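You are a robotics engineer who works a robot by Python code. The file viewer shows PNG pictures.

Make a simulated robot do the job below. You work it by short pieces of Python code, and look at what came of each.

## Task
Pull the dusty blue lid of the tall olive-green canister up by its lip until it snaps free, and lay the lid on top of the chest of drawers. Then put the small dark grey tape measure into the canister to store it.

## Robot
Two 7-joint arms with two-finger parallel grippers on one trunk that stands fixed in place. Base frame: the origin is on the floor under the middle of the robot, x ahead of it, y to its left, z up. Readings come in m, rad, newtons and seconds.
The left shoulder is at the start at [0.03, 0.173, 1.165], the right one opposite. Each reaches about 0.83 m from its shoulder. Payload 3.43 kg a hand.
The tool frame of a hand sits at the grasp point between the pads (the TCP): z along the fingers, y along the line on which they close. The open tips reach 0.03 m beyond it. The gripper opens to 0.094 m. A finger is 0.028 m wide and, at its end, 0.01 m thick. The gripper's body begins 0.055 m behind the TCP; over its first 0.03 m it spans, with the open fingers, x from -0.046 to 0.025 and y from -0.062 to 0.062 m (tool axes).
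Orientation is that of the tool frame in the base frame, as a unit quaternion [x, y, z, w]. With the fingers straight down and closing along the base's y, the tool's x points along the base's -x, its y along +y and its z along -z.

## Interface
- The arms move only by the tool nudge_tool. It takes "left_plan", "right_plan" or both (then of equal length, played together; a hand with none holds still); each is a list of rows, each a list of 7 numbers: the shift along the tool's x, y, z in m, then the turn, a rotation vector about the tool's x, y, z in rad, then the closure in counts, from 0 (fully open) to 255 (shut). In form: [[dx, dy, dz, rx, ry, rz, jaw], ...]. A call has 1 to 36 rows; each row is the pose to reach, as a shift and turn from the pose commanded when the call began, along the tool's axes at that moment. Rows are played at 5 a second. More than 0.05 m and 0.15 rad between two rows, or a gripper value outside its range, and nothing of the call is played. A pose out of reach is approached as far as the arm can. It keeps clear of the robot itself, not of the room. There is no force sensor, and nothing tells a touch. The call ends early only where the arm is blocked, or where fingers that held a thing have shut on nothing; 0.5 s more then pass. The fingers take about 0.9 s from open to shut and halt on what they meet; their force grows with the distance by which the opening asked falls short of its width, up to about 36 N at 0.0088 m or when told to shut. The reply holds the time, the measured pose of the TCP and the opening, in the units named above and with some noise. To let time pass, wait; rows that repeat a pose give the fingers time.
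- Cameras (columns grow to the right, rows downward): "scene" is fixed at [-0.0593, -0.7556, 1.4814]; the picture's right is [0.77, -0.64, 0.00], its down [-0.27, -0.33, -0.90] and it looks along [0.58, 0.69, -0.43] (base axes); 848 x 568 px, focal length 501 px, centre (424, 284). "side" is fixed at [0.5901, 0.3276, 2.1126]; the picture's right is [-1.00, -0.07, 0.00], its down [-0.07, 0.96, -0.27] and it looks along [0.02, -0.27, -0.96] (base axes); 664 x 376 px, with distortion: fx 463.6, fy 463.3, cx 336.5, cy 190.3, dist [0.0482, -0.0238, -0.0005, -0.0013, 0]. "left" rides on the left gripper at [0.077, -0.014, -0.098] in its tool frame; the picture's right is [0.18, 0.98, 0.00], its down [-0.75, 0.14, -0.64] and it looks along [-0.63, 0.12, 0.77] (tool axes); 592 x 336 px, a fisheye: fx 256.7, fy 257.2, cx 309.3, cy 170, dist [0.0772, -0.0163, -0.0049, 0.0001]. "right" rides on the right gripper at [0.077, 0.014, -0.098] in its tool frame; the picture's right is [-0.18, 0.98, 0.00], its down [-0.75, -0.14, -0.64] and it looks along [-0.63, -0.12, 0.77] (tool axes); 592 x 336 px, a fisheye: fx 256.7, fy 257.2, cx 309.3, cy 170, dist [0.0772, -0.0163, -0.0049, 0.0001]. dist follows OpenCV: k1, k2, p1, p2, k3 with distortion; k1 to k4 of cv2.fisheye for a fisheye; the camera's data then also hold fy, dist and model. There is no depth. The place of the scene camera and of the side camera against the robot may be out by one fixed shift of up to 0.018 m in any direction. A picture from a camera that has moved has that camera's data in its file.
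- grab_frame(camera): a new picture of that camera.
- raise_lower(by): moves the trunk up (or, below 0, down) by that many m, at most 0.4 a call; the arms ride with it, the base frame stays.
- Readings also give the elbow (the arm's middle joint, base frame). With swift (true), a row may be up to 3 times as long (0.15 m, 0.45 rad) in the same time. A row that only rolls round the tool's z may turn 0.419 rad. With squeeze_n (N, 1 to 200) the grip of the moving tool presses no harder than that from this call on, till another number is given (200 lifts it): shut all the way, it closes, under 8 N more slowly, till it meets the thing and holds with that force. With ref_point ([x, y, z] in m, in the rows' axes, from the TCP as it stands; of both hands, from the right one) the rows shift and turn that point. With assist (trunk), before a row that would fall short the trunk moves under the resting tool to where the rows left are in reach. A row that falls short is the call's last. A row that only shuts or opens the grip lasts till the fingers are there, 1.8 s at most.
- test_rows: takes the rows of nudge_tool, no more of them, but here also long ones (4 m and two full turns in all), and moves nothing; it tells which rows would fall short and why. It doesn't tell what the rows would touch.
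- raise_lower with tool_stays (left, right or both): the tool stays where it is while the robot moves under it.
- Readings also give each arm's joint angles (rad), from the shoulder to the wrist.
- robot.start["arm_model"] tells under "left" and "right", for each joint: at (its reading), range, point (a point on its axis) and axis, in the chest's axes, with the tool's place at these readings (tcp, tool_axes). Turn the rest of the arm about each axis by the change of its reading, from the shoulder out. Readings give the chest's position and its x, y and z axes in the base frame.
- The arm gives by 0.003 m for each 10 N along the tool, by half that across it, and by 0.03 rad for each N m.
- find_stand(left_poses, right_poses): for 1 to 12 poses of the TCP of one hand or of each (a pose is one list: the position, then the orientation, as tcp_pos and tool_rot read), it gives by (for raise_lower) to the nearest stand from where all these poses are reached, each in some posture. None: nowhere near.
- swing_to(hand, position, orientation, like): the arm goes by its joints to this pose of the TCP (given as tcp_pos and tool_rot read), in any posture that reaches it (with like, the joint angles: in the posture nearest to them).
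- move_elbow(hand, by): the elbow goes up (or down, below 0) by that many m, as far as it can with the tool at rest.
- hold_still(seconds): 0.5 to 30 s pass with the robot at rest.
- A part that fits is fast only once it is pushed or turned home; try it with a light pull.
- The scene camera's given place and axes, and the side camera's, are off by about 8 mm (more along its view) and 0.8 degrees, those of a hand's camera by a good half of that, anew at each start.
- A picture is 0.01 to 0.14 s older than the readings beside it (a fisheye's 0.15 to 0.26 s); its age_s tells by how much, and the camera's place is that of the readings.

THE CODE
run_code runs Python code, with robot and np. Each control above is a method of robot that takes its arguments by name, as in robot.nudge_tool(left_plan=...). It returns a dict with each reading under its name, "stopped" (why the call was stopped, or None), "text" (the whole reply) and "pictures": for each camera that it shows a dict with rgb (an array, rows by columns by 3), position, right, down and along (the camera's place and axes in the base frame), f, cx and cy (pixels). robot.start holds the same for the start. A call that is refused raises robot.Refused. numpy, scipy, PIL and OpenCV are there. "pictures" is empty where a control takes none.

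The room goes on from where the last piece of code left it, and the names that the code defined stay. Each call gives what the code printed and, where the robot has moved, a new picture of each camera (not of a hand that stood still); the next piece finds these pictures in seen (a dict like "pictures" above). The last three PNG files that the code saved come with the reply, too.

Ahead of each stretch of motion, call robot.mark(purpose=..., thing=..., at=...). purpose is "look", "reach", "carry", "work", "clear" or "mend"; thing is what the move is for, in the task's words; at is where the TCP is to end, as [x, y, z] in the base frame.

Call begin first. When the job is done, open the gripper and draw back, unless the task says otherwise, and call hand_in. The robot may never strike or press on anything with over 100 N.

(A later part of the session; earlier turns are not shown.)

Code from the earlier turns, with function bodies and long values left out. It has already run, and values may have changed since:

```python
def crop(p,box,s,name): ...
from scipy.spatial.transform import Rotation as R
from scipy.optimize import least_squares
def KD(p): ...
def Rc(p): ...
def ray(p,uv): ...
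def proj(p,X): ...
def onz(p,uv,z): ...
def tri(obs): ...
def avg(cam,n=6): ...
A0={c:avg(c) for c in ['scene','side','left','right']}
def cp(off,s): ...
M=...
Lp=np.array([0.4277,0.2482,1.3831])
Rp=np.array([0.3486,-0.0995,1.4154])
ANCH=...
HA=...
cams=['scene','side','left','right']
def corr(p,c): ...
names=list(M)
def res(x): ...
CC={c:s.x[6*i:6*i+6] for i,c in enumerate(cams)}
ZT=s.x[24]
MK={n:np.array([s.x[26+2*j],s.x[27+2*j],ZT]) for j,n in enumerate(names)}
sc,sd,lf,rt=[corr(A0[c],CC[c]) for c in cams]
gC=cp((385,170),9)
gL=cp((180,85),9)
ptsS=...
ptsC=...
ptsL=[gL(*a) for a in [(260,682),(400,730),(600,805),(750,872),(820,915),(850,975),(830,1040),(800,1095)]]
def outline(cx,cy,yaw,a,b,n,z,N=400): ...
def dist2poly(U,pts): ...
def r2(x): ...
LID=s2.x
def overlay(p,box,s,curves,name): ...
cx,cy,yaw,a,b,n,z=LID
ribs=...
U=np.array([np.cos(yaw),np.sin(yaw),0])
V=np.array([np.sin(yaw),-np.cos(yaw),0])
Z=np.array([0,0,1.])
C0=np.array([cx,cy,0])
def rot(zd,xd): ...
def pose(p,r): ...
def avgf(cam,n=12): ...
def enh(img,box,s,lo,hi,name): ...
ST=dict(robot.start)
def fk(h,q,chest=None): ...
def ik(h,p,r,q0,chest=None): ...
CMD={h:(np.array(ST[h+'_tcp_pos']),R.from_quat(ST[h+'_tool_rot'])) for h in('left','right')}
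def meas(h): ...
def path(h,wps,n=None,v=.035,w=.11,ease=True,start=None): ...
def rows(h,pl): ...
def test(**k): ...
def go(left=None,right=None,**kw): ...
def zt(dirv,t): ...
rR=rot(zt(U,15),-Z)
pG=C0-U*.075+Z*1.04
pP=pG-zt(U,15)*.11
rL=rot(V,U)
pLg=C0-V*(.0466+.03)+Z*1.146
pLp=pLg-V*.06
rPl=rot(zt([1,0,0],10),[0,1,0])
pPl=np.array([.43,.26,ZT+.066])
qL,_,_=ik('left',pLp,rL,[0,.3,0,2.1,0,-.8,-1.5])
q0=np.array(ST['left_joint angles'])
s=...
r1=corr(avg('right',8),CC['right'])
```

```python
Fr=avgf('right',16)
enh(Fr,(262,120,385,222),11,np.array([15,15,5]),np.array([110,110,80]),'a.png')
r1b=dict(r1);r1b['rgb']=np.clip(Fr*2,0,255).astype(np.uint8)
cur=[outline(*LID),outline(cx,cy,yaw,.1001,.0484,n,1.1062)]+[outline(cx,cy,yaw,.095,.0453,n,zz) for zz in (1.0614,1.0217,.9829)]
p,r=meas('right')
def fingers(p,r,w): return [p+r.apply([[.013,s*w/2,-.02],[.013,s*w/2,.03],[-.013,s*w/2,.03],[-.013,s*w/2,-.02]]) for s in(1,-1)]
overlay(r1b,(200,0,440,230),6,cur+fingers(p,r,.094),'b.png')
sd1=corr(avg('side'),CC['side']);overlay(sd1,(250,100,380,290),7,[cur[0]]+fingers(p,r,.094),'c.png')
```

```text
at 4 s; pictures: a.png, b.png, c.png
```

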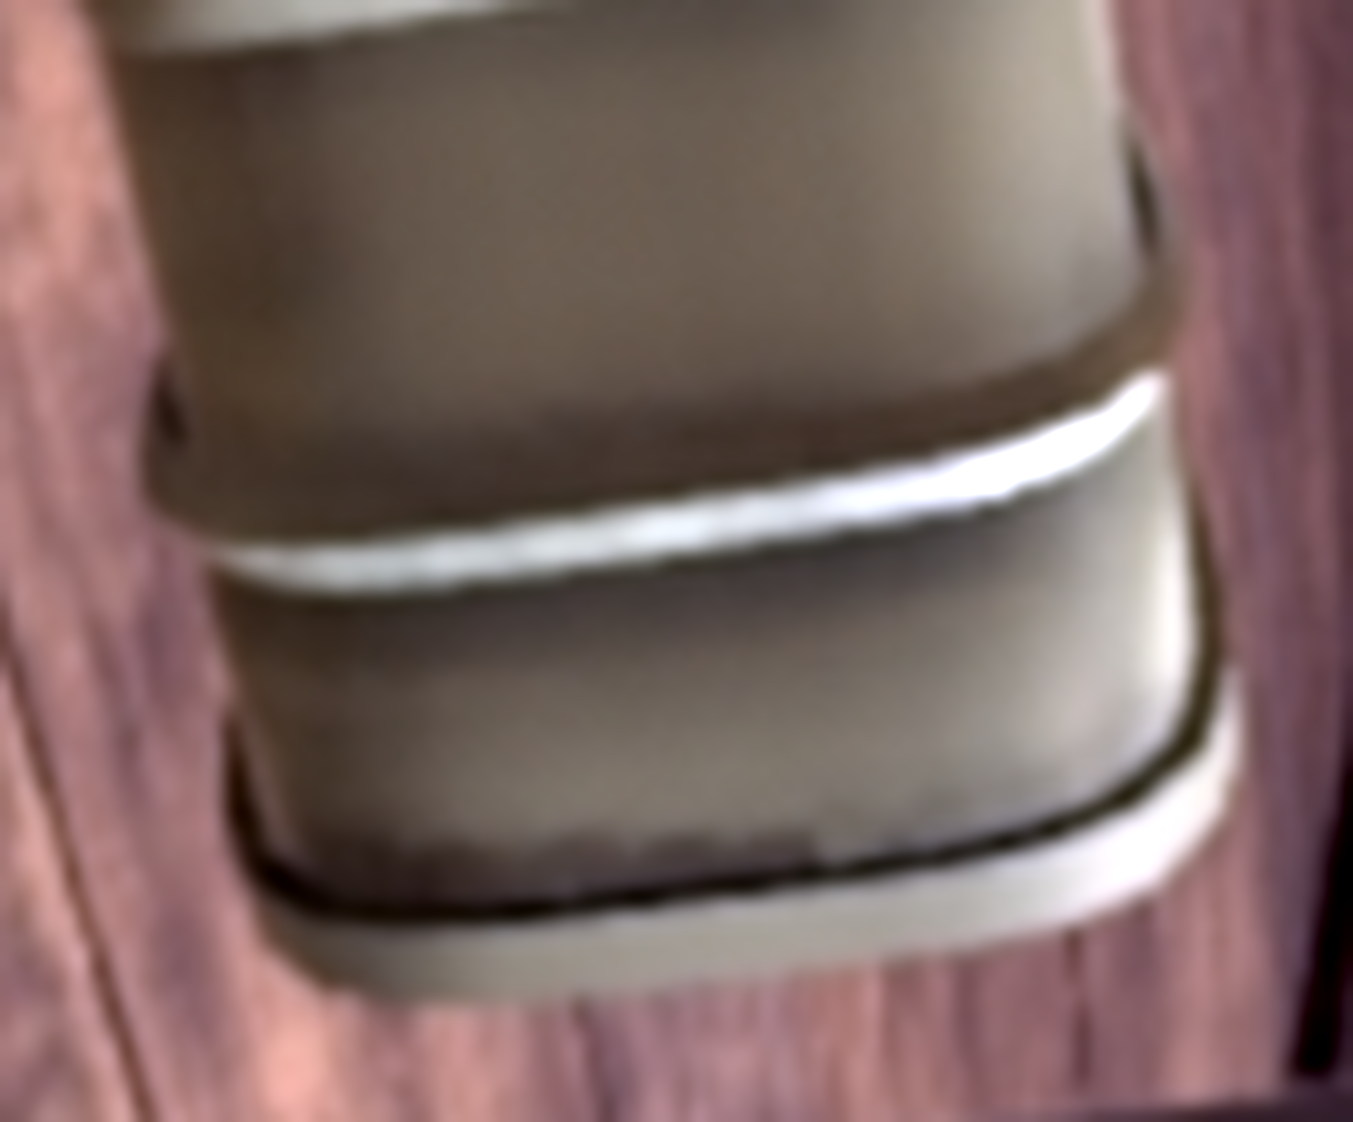

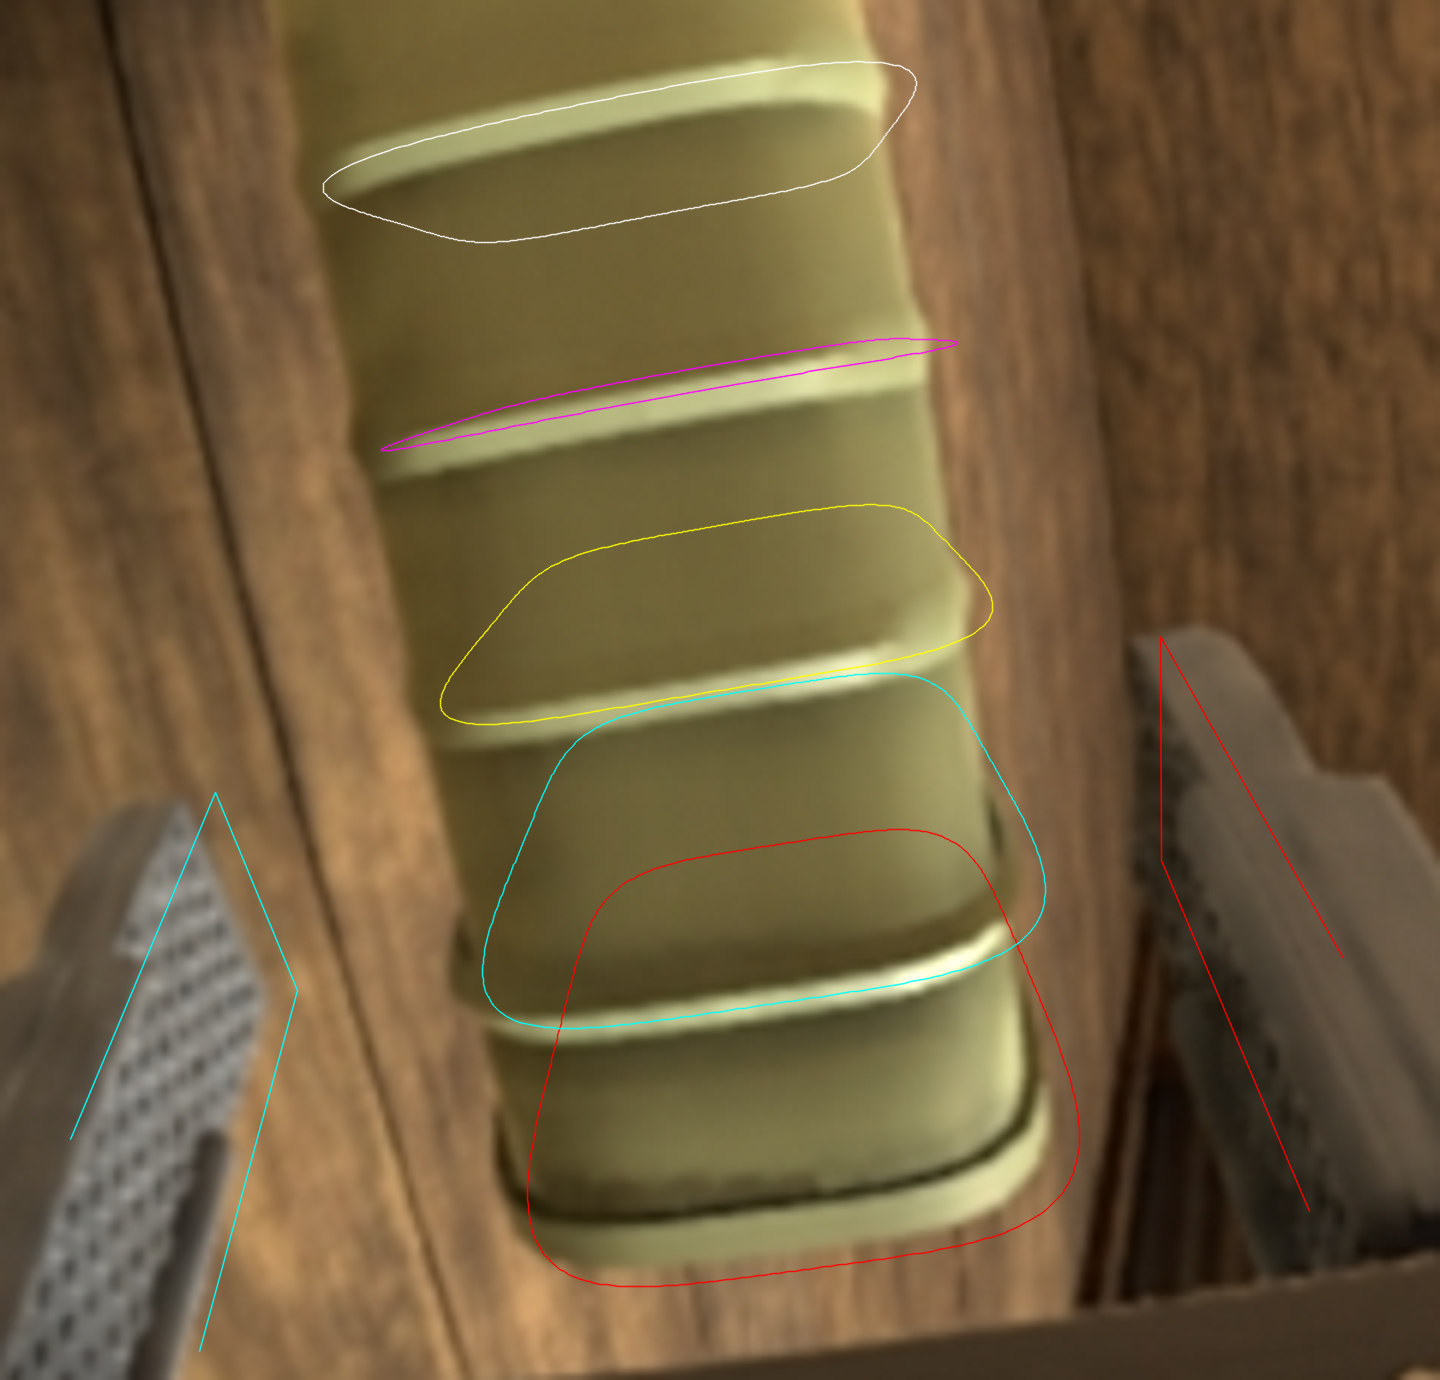

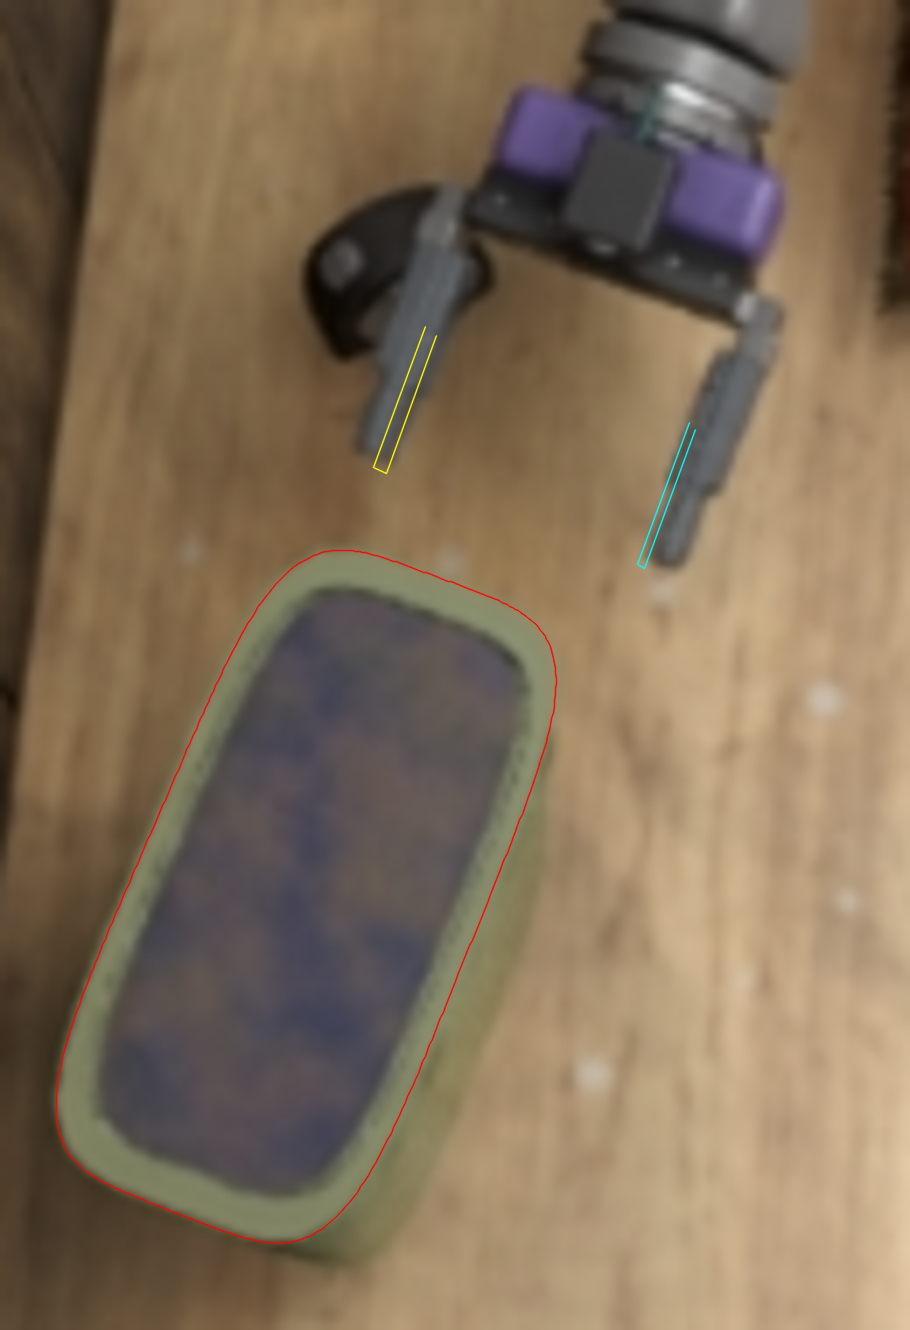

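```python
raw1=avg('right',2)
def intool(pic,p,r): return r.inv().apply(pic['position']-p),r.inv().as_matrix()@Rc(pic)
r00=R.from_quat([0,1,0,0])
print(intool(A0['right'],np.array(robot.start['right_tcp_pos']),r00));print(intool(raw1,*meas('right')))
for i in range(4):
    o=robot.grab_frame(camera='right');print(o['text'][:300],o['pictures']['right']['position'],o['pictures']['right']['along'])
print(intool(rt,Rp,r00)[0],intool(lf,Lp,r00)[0])
```

```text
(array([ 0.075 ,  0.0154, -0.0969]), array([[-1.849e-01, -7.527e-01, -6.319e-01],
       [ 9.827e-01, -1.421e-01, -1.184e-01],
       [-6.000e-04, -6.428e-01,  7.660e-01]]))
(array([ 0.07574921,  0.01245272, -0.09788221]), array([[-1.84669657e-01, -7.53386242e-01, -6.31100919e-01],
       [ 9.82806219e-01, -1.42028603e-01, -1.18063614e-01],
       [-6.87970829e-04, -6.42026773e-01,  7.66756404e-01]]))
taken [ 0.5962 -0.1473  1.0212] [0.3735 0.8314 0.4116]
taken [ 0.5962 -0.1473  1.0212] [0.3735 0.8314 0.4116]
taken [ 0.5962 -0.1473  1.0212] [0.3735 0.8314 0.4116]
taken [ 0.5962 -0.1473  1.0212] [0.3735 0.8314 0.4116]
[ 0.08155994  0.01552807 -0.09994027] [ 0.06921801 -0.0105659  -0.09408172]
at 4 s; pictures: none, as the robot has not moved
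```

```python
MT={'left':(np.array([.077,-.014,-.098]),intool(A0['left'],Lp,r00)[1]),'right':(np.array([.077,.014,-.098]),intool(A0['right'],Rp,r00)[1])}
def hcam(h,pic,p,r,c):
    q=dict(pic);q['position']=p+r.apply(MT[h][0]);q['right'],q['down'],q['along']=(r.as_matrix()@MT[h][1]).T;return corr(q,c)
Lp=np.array(robot.start['left_tcp_pos']);Rp=np.array(robot.start['right_tcp_pos']);PR1=meas('right')
hE=cp((262,120),11);hB=cp((200,0),6);hS=cp((250,100),7)
lipTopR=np.array([hE(*a) for a in[(290,965),(350,998),(450,1003),(600,995),(800,972),(1000,938),(1120,900),(1200,845)]])
lipBotR=np.array([hE(*a) for a in[(225,740),(228,830),(290,905),(400,930),(600,915),(800,888),(1000,850),(1130,805),(1210,735),(1228,660),(1215,560)]])
skirtSil=np.array([hE(*a) for a in[(215,590),(235,680),(1172,410),(1185,490),(1197,600)]])
bodySil=np.array([hB(*a) for a in[(278,50),(322,280),(340,360),(385,560),(402,640),(437,810),(452,870),(890,170),(905,250),(935,440),(948,510),(972,700),(982,760)]])
ribSil=np.array([hB(*a) for a in[(884,85),(927,345),(967,605),(296,190),(356,450),(414,715)]])
def sil(p,pts,cx,cy,yaw,a,b,n):
    out=[];q=n/(n-1);u=np.array([np.cos(yaw),np.sin(yaw)]);v=np.array([-u[1],u[0]])
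    for uv in pts:
        o,d=ray(p,uv);m=np.array([-d[1],d[0]]);m/=np.linalg.norm(m)
        out.append(abs(m@(o[:2]-[cx,cy]))-(abs(a*m@u)**q+abs(b*m@v)**q)**(1/q))
    return np.array(out)
def res3(x):
    cc={c:x[6*i:6*i+6] for i,c in enumerate(cams)}
    C={'scene':corr(A0['scene'],cc['scene']),'side':corr(A0['side'],cc['side']),'left':hcam('left',A0['left'],Lp,r00,cc['left']),'right':hcam('right',A0['right'],Rp,r00,cc['right'])}
    R1=hcam('right',raw1,*PR1,cc['right']);z=x[24];hw=x[25];r=[];L=x[62:69];th,sa,sb,ba,bb,rb,tz,ty=x[69:77]
    for j,nm in enumerate(names):
        X=[x[26+2*j],x[27+2*j],z]
        for c,uv in M[nm].items(): r+=list((proj(C[c],X)[0]-uv)/.5)
    for c,X,uv in ANCH: r+=list((proj(C[c],X+[0,.0004,.03-tz])[0]-uv)/1.)
    for c,X,s,u1,u2 in HA:
        X=Lp if c=='left' else Rp
        r+=list((proj(C[c],X+[-hw,s*ty,-tz])[0]-u1)/1.);r+=list((proj(C[c],X+[hw,s*ty,-tz])[0]-u2)/1.)
    for s,uv in((-1,hS(378,456)),(1,hS(670,565))): r+=list((proj(C['side'],PR1[0]+PR1[1].apply([0,s*.052,tz]))[0]-uv)/.6)
    O=outline(*L)
    for p,pts in((C['side'],ptsS),(C['scene'],ptsC),(C['left'],ptsL),(R1,lipTopR)): r+=list(np.array(dist2poly(proj(p,O),np.array(pts)))/.6)
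    r+=list(np.array(dist2poly(proj(R1,O-Z*th),lipBotR))/.6)
    r+=list(sil(R1,skirtSil,*L[:3],sa,sb,L[5])/.0006)+list(sil(R1,bodySil,*L[:3],ba,bb,L[5])/.0007)+list(sil(R1,ribSil,*L[:3],ba+rb,bb+rb,L[5])/.0007)
    r+=list(sil(C['scene'],[gC(108,220),gC(629,350)],*L[:3],sa,sb,L[5])/.001)+list(sil(C['scene'],[gC(118,380),gC(124,520),gC(131,650),gC(612,520),gC(604,670),gC(597,800)],*L[:3],ba,bb,L[5])/.001)
    for i,c in enumerate(cams): r+=list(x[6*i:6*i+3]/(.011 if i<2 else .003))+list(x[6*i+3:6*i+6]/(.01 if i<2 else .006))
    r+=[(tz-.03)/.002,(ty-.047)/.001]
    return np.array(r)
s3=least_squares(res3,np.r_[s.x if hasattr(s,'x') else np.r_[np.concatenate([CC[c] for c in cams]),ZT,.013,np.concatenate([MK[k][:2] for k in names])],LID,.008,.096,.046,.092,.043,.0015,.03,.047],x_scale=np.r_[np.full(67,.01),1,np.full(9,.01)],max_nfev=30)
x=s3.x;print(s3.cost,len(s3.fun));print(x[:24].reshape(4,6).round(4),x[24:26],x[62:].round(4));print(np.sqrt(np.diag(np.linalg.inv(s3.jac.T@s3.jac)))[62:].round(4))
print(s3.fun[-70:-26].round(1))
```

```text
47.712606429297715 288
[[ 0.0063  0.0111 -0.0193 -0.0116  0.0032 -0.0113]
 [-0.0001 -0.0093  0.0108  0.0018 -0.0033 -0.0072]
 [ 0.0017  0.0052  0.0061 -0.0008  0.0086 -0.0029]
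 [ 0.0004 -0.0013 -0.0075 -0.0002 -0.0043 -0.0009]] [0.88111904 0.01300604] [6.9560e-01 1.3480e-01 1.2769e+00 1.0270e-01 5.0800e-02 4.4931e+00
 1.1506e+00 8.4000e-03 9.6000e-02 4.8000e-02 9.3200e-02 4.5600e-02
 7.0000e-04 2.8200e-02 4.7800e-02]
[0.0004 0.0007 0.0051 0.0005 0.0003 0.1494 0.001  0.0004 0.0032 0.0006
 0.0024 0.0005 0.0003 0.001  0.0004]
[ 0.3  0.   0.1  0.1  0.3  0.4  0.4  0.4  0.6  0.   0.3  0.3 -0.9 -0.4
 -0.4  0.4  0.7 -1.6 -0.3 -0.4 -0.1  0.3  1.6  1.6 -1.1 -0.7 -0.3  0.4
  0.3  1.  -0.4 -0.1  0.8 -0.2 -0.5  0.5  0.7  0.4  1.2 -0.1 -1.7  0.6
 -0.  -0.6]
at 4 s; pictures: none, as the robot has not moved
```

```python
CC={c:x[6*i:6*i+6] for i,c in enumerate(cams)};ZT=x[24];LID=x[62:69].copy();cx,cy,yaw,a,b,n,zL=LID;X3=x.copy()
U=np.array([np.cos(yaw),np.sin(yaw),0]);V=np.array([np.sin(yaw),-np.cos(yaw),0]);C0=np.array([cx,cy,0])
def cam(c,k=8):
    p=avg(c,k);return hcam(c,p,*meas(c),CC[c]) if c in('left','right') else corr(p,CC[c])
def bright(p,g): q=dict(p);q['rgb']=np.clip(p['rgb']*float(g),0,255).astype(np.uint8);return q
def uvz(p): return np.array([(p-C0)@U,(p-C0)@V,p[2]]).round(4)
rR=rot(zt(U,15),-Z);pG=C0-U*.068+Z*1.035
robot.mark(purpose='reach',thing='tall olive-green canister',at=[float(a) for a in pG])
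o=go(right=path('right',[(pG-zt(U,15)*.045,rR,0)],n=5))
r2_=cam('right');p,r=meas('right');print(uvz(p))
cur=[outline(cx,cy,yaw,.094,.0463,n,zz) for zz in (1.0614,1.0217,.9829)]
overlay(bright(r2_,2),(150,0,470,240),4,cur+fingers(p-r.apply([0,0,.0018]),r,.0956),'a.png')
```

```text
t: 5.3
left_tcp_pos: [0.4277, 0.2486, 1.3835]
left_tool_rot: [0.0, 1.0, 0.0, 0.0]
left_gripper_width: 0.0939
left_joint angles: [-0.218, 0.319, -0.056, 0.927, -0.353, 1.936, 0.045]
left_elbow: [0.162, 0.2488, 1.4519]
right_tcp_pos: [0.6647, 0.028, 1.0472]
right_tool_rot: [-0.471, 0.638, 0.364, 0.488]
right_gripper_width: 0.094
right_joint angles: [0.265, 1.283, 0.569, 0.974, 0.59, 0.794, -1.885]
right_elbow: [0.3459, -0.2586, 1.204]
right joints allow a turn about the tool's z of: [5.061, -1.745]
trunk travel left (down, up): [-0.281, 0.129]
chest position: [-0.0009, -0.0006, 1.1642]
chest axes: [[1.0, 0.0, 0.0], [0.0, 1.0, -0.0002], [0.0, 0.0002, 1.0]]
right err [ 0.0014 -0.0002  0.0006] [ 0.002  0.004 -0.001]
[-0.1112  0.0014  1.0472]
at 5 s; pictures: scene, right, side, a.png
```

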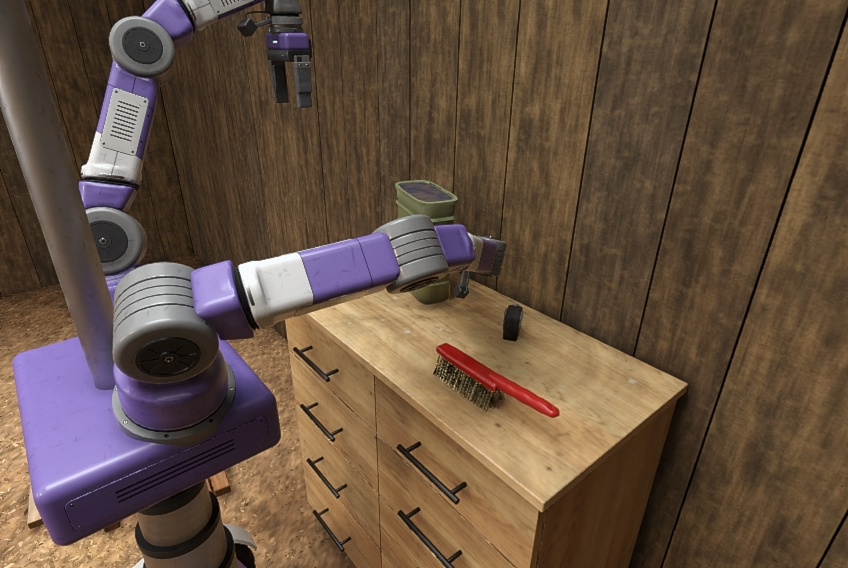

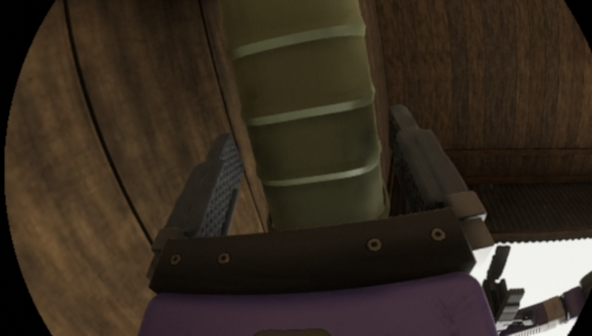

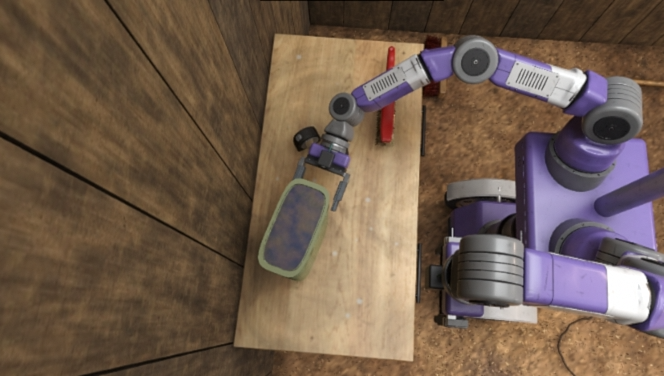

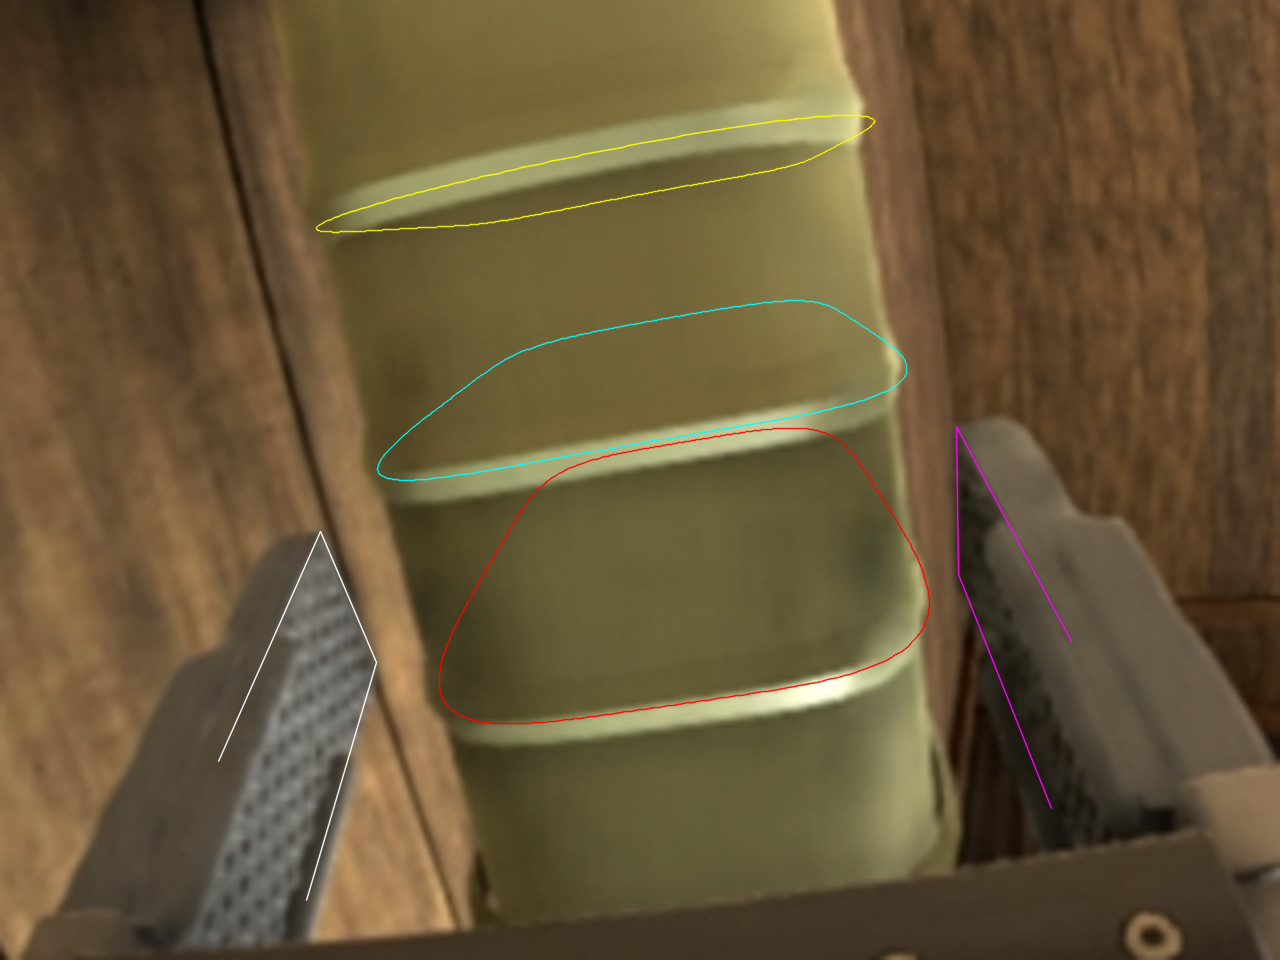

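```python
pl=path('right',[(pG,rR,0)],n=5)+[(pG,rR,60)]
o=go(right=pl);print(uvz(meas('right')[0]))
sd2=cam('side');overlay(sd2,(250,140,360,290),7,[outline(*LID)],'a.png')
```

```text
t: 7.4
left_tcp_pos: [0.4277, 0.2484, 1.3835]
left_tool_rot: [0.0, 1.0, 0.0, 0.0]
left_gripper_width: 0.0939
left_joint angles: [-0.218, 0.319, -0.056, 0.927, -0.351, 1.936, 0.045]
left_elbow: [0.162, 0.2488, 1.4519]
right_tcp_pos: [0.6768, 0.0697, 1.0363]
right_tool_rot: [-0.473, 0.638, 0.36, 0.489]
right_gripper_width: 0.0899
right_joint angles: [0.166, 1.381, 0.555, 0.829, 0.576, 0.785, -1.85]
right_elbow: [0.3505, -0.2176, 1.1795]
right joints allow a turn about the tool's z of: [5.061, -1.571]
trunk travel left (down, up): [-0.281, 0.129]
chest position: [-0.0009, -0.0008, 1.1642]
chest axes: [[1.0, 0.0, 0.0], [0.0, 1.0, 0.0], [0.0, 0.0, 1.0]]
right err [ 0.0009 -0.0001  0.0013] [-0.004 -0.002 -0.003]
[-6.7800e-02  9.0000e-04  1.0363e+00]
at 7 s; pictures: scene, right, side, a.png
```

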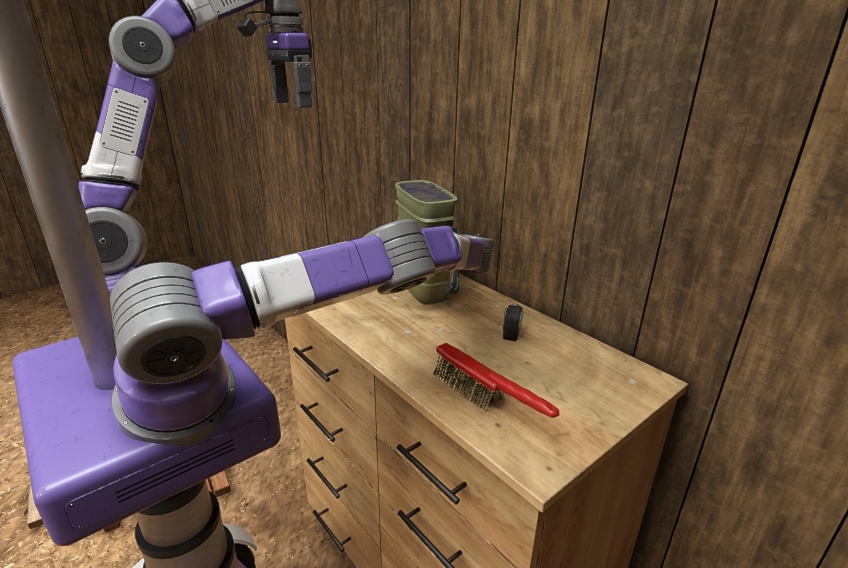

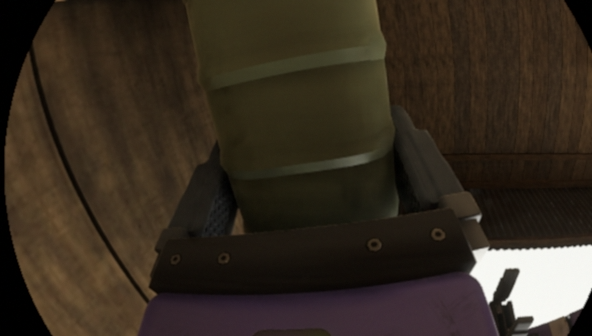

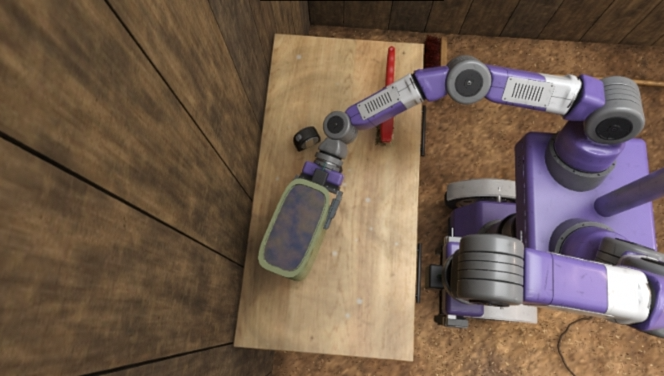

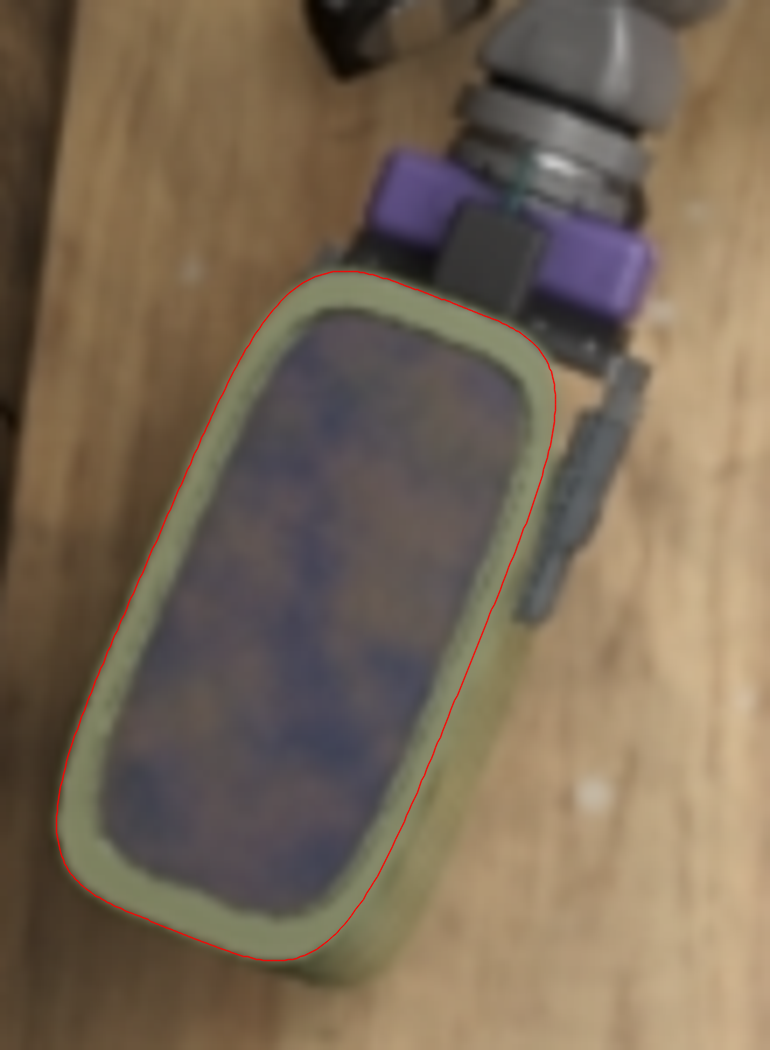

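```python
R1=hcam('right',raw1,*PR1,CC['right']);sc=corr(A0['scene'],CC['scene']);lf=hcam('left',A0['left'],Lp,r00,CC['left'])
bR=np.array([hE(*a) for a in[(1187,270),(142,450),(1160,170),(158,365),(165,515),(1178,350),(400,545),(700,505),(950,452)]])
def f(x):
    O=outline(cx,cy,yaw,x[0],x[1],n,x[2]);return np.r_[dist2poly(proj(R1,O),bR),dist2poly(proj(sc,O),np.array([gC(*q) for q in ribs['bead'][0]])),dist2poly(proj(lf,O),np.array([gL(*q) for q in ribs['bead'][1]]))]
t=least_squares(f,[.1,.05,1.106],x_scale=.01);print(t.x.round(4),t.fun.round(1));BEAD=t.x
q0=np.array(ST['left_joint angles'])
for tl,vv,zz in((25,-.16,1.15),(30,-.18,1.17),(35,-.19,1.18)):
    pI=C0+V*vv+U*.01+Z*zz;rI=rot(zt(V,tl),U)
    qI,e,_=ik('left',pI,rI,[0,.3,0,2.1,-.3,-.6,-1.6]);print(tl,qI.round(2),round(e,4))
    print([tuple(uvz(fk('left',q0+(qI-q0)*s)[0]).round(3).tolist()) for s in np.linspace(0,1,8)])
```

```text
[0.1001 0.0503 1.1071] [0.2 0.2 0.3 0.4 0.1 0.3 0.1 0.3 0.7 0.3 0.6 0.3 0.4 0.6 0.5 0.6 0.8 0.
 0.2 0.6 0.1]
25 [ 0.12  0.28 -0.01  2.17 -0.55 -0.42 -1.56] 0.0
[(0.031, -0.29, 1.383), (0.052, -0.241, 1.335), (0.066, -0.201, 1.29), (0.072, -0.171, 1.248), (0.069, -0.151, 1.212), (0.057, -0.142, 1.182), (0.036, -0.145, 1.161), (0.01, -0.16, 1.15)]
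30 [ 0.18  0.18  0.08  2.17 -0.65 -0.23 -1.44] 0.0
[(0.031, -0.29, 1.383), (0.054, -0.25, 1.34), (0.071, -0.218, 1.3), (0.08, -0.193, 1.263), (0.078, -0.176, 1.231), (0.065, -0.167, 1.204), (0.042, -0.168, 1.183), (0.01, -0.18, 1.17)]
35 [ 0.56  0.15  0.53  2.14 -0.51 -0.03 -1.6 ] 0.0
[(0.031, -0.29, 1.383), (0.05, -0.255, 1.34), (0.062, -0.227, 1.301), (0.067, -0.205, 1.266), (0.063, -0.19, 1.236), (0.052, -0.182, 1.211), (0.034, -0.182, 1.193), (0.01, -0.19, 1.18)]
at 7 s; pictures: none, as the robot has not moved
```

```python
rL=rot(V,U);zG=1.127;pLg=C0-V*(.0456+.029)+Z*zG
robot.mark(purpose='reach',thing='lip of the dusty blue lid',at=[float(a) for a in pLg])
pI=C0-V*.165+U*.01+Z*1.15;rI=rot(zt(V,25),U);qI,e,_=ik('left',pI,rI,[0,.3,0,2.1,-.3,-.6,-1.6])
o=robot.swing_to(hand='left',position=[float(a) for a in pI],orientation=[float(a) for a in rI.as_quat()],like=[float(a) for a in qI]);ST.update(o);print(o['text'])
CMD['left']=(pI,rI)
if not o['stopped'] and np.linalg.norm(meas('left')[0]-pI)<.005:
    o=go(left=path('left',[(pLg-V*.035,rL,45)],n=5))
    l1=cam('left');p,r=meas('left');print(uvz(p))
    cur=[outline(*LID),outline(cx,cy,yaw,BEAD[0],BEAD[1],n,BEAD[2]),outline(cx,cy,yaw,.094,.0463,n,1.0614)]
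    overlay(bright(l1,1.3),(150,0,470,240),4,cur+fingers(p-r.apply([0,0,.0018]),r,ST['left_gripper_width']+.0016),'a.png')
```

```text
t: 10.9
left_tcp_pos: [0.5406, 0.1924, 1.1501]
left_tool_rot: [0.677, 0.504, 0.319, 0.431]
left_gripper_width: 0.0939
left_joint angles: [0.096, 0.271, -0.035, 2.19, -0.548, -0.426, -1.56]
left_elbow: [0.1486, 0.2897, 1.4431]
right_tcp_pos: [0.6767, 0.0697, 1.0363]
right_tool_rot: [-0.473, 0.638, 0.36, 0.489]
right_gripper_width: 0.0898
right_joint angles: [0.166, 1.381, 0.555, 0.829, 0.576, 0.785, -1.848]
right_elbow: [0.3505, -0.2176, 1.1795]
trunk travel left (down, up): [-0.281, 0.129]
chest position: [-0.0009, -0.0009, 1.1642]
chest axes: [[1.0, 0.0, 0.0], [0.0, 1.0, 0.0001], [0.0, -0.0001, 1.0]]
t: 12.6
left_tcp_pos: [0.5903, 0.1658, 1.1284]
left_tool_rot: [0.568, 0.422, 0.422, 0.568]
left_gripper_width: 0.0772
left_joint angles: [0.14, 0.625, -0.037, 2.101, -0.503, -1.11, -1.691]
left_elbow: [0.2446, 0.2871, 1.3817]
right_tcp_pos: [0.6767, 0.0696, 1.0363]
right_tool_rot: [-0.473, 0.638, 0.361, 0.489]
right_gripper_width: 0.0898
right_joint angles: [0.166, 1.381, 0.555, 0.829, 0.576, 0.785, -1.848]
right_elbow: [0.3505, -0.2176, 1.1795]
left joints allow a turn about the tool's z of: [3.142, -6.283]
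trunk travel left (down, up): [-0.281, 0.129]
chest position: [-0.0008, -0.0009, 1.1642]
chest axes: [[1.0, 0.0, -0.0001], [0.0, 1.0, 0.0001], [0.0001, -0.0001, 1.0]]
left err [-0.0004 -0.0008  0.0014] [0.    0.    0.001]
[-9.0000e-04 -1.0980e-01  1.1284e+00]
at 13 s; pictures: scene, left, side, a.png
```

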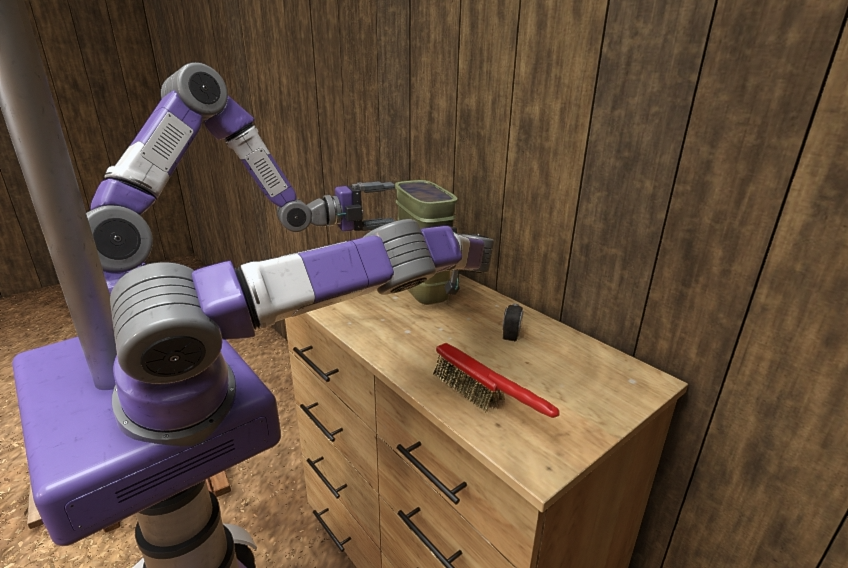

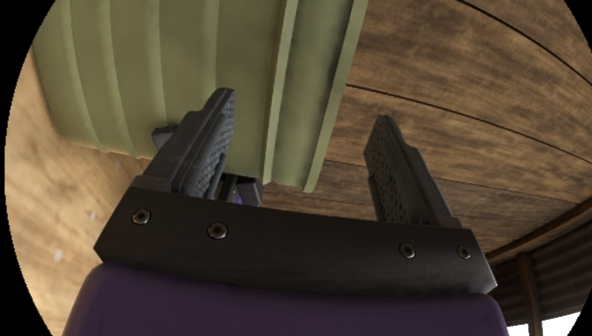

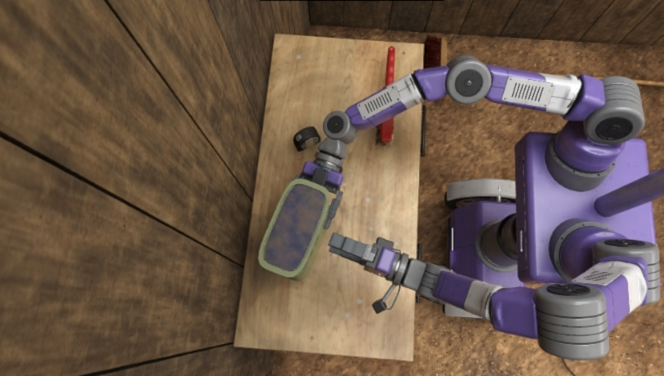

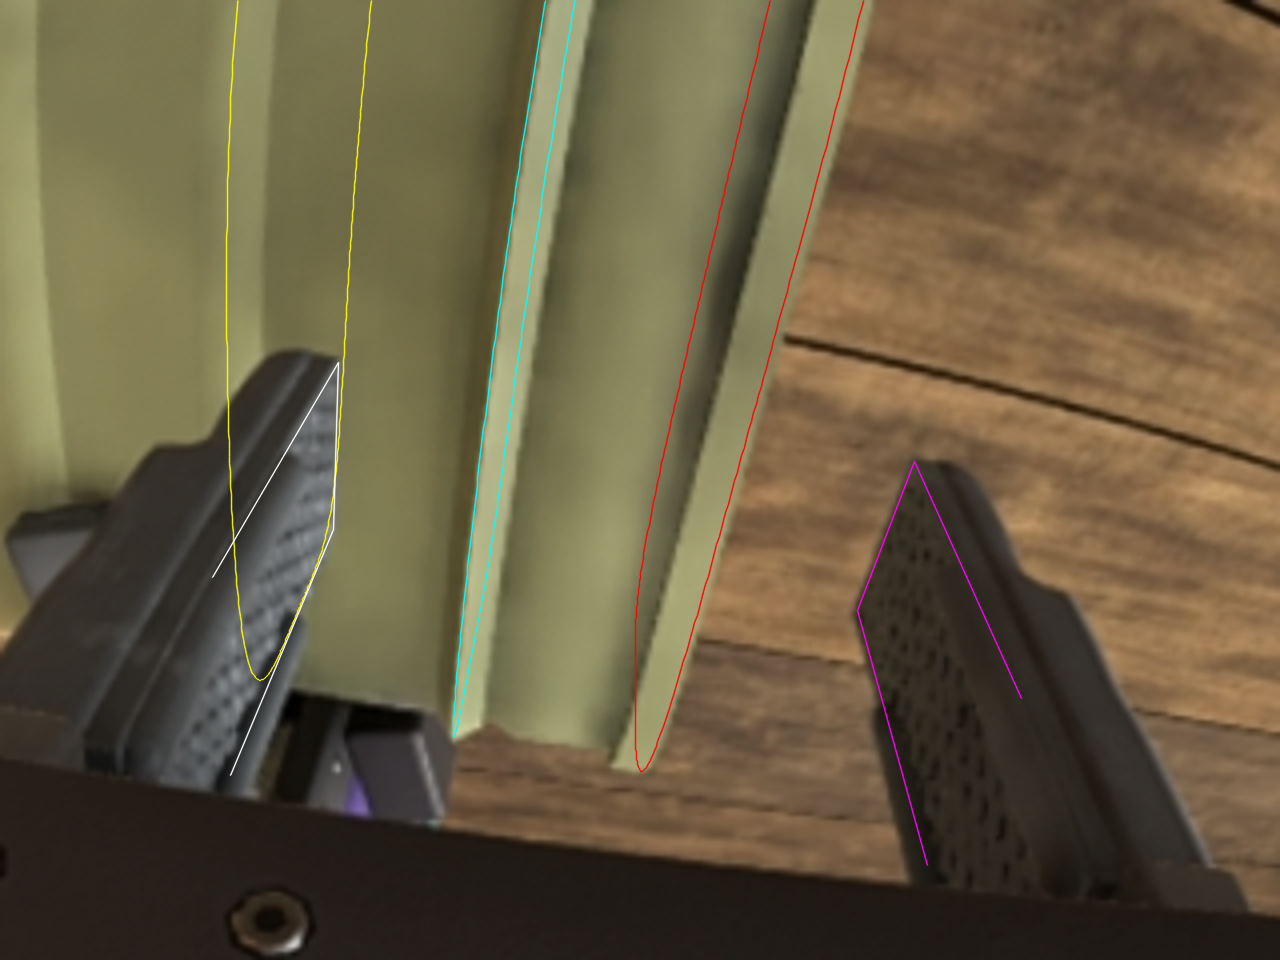

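```python
Fl=avgf('left',16)
enh(Fl,(230,140,330,205),13,np.array([30,30,15]),np.array([170,170,130]),'a.png')
enh(Fl,(255,0,375,90),11,np.array([50,50,25]),np.array([170,170,130]),'b.png')
sd3=cam('side');p,r=meas('left');overlay(sd3,(270,190,390,290),10,[outline(*LID)]+fingers(p-r.apply([0,0,.0018]),r,ST['left_gripper_width']+.0016),'c.png')
```

```text
at 13 s; pictures: a.png, b.png, c.png
```

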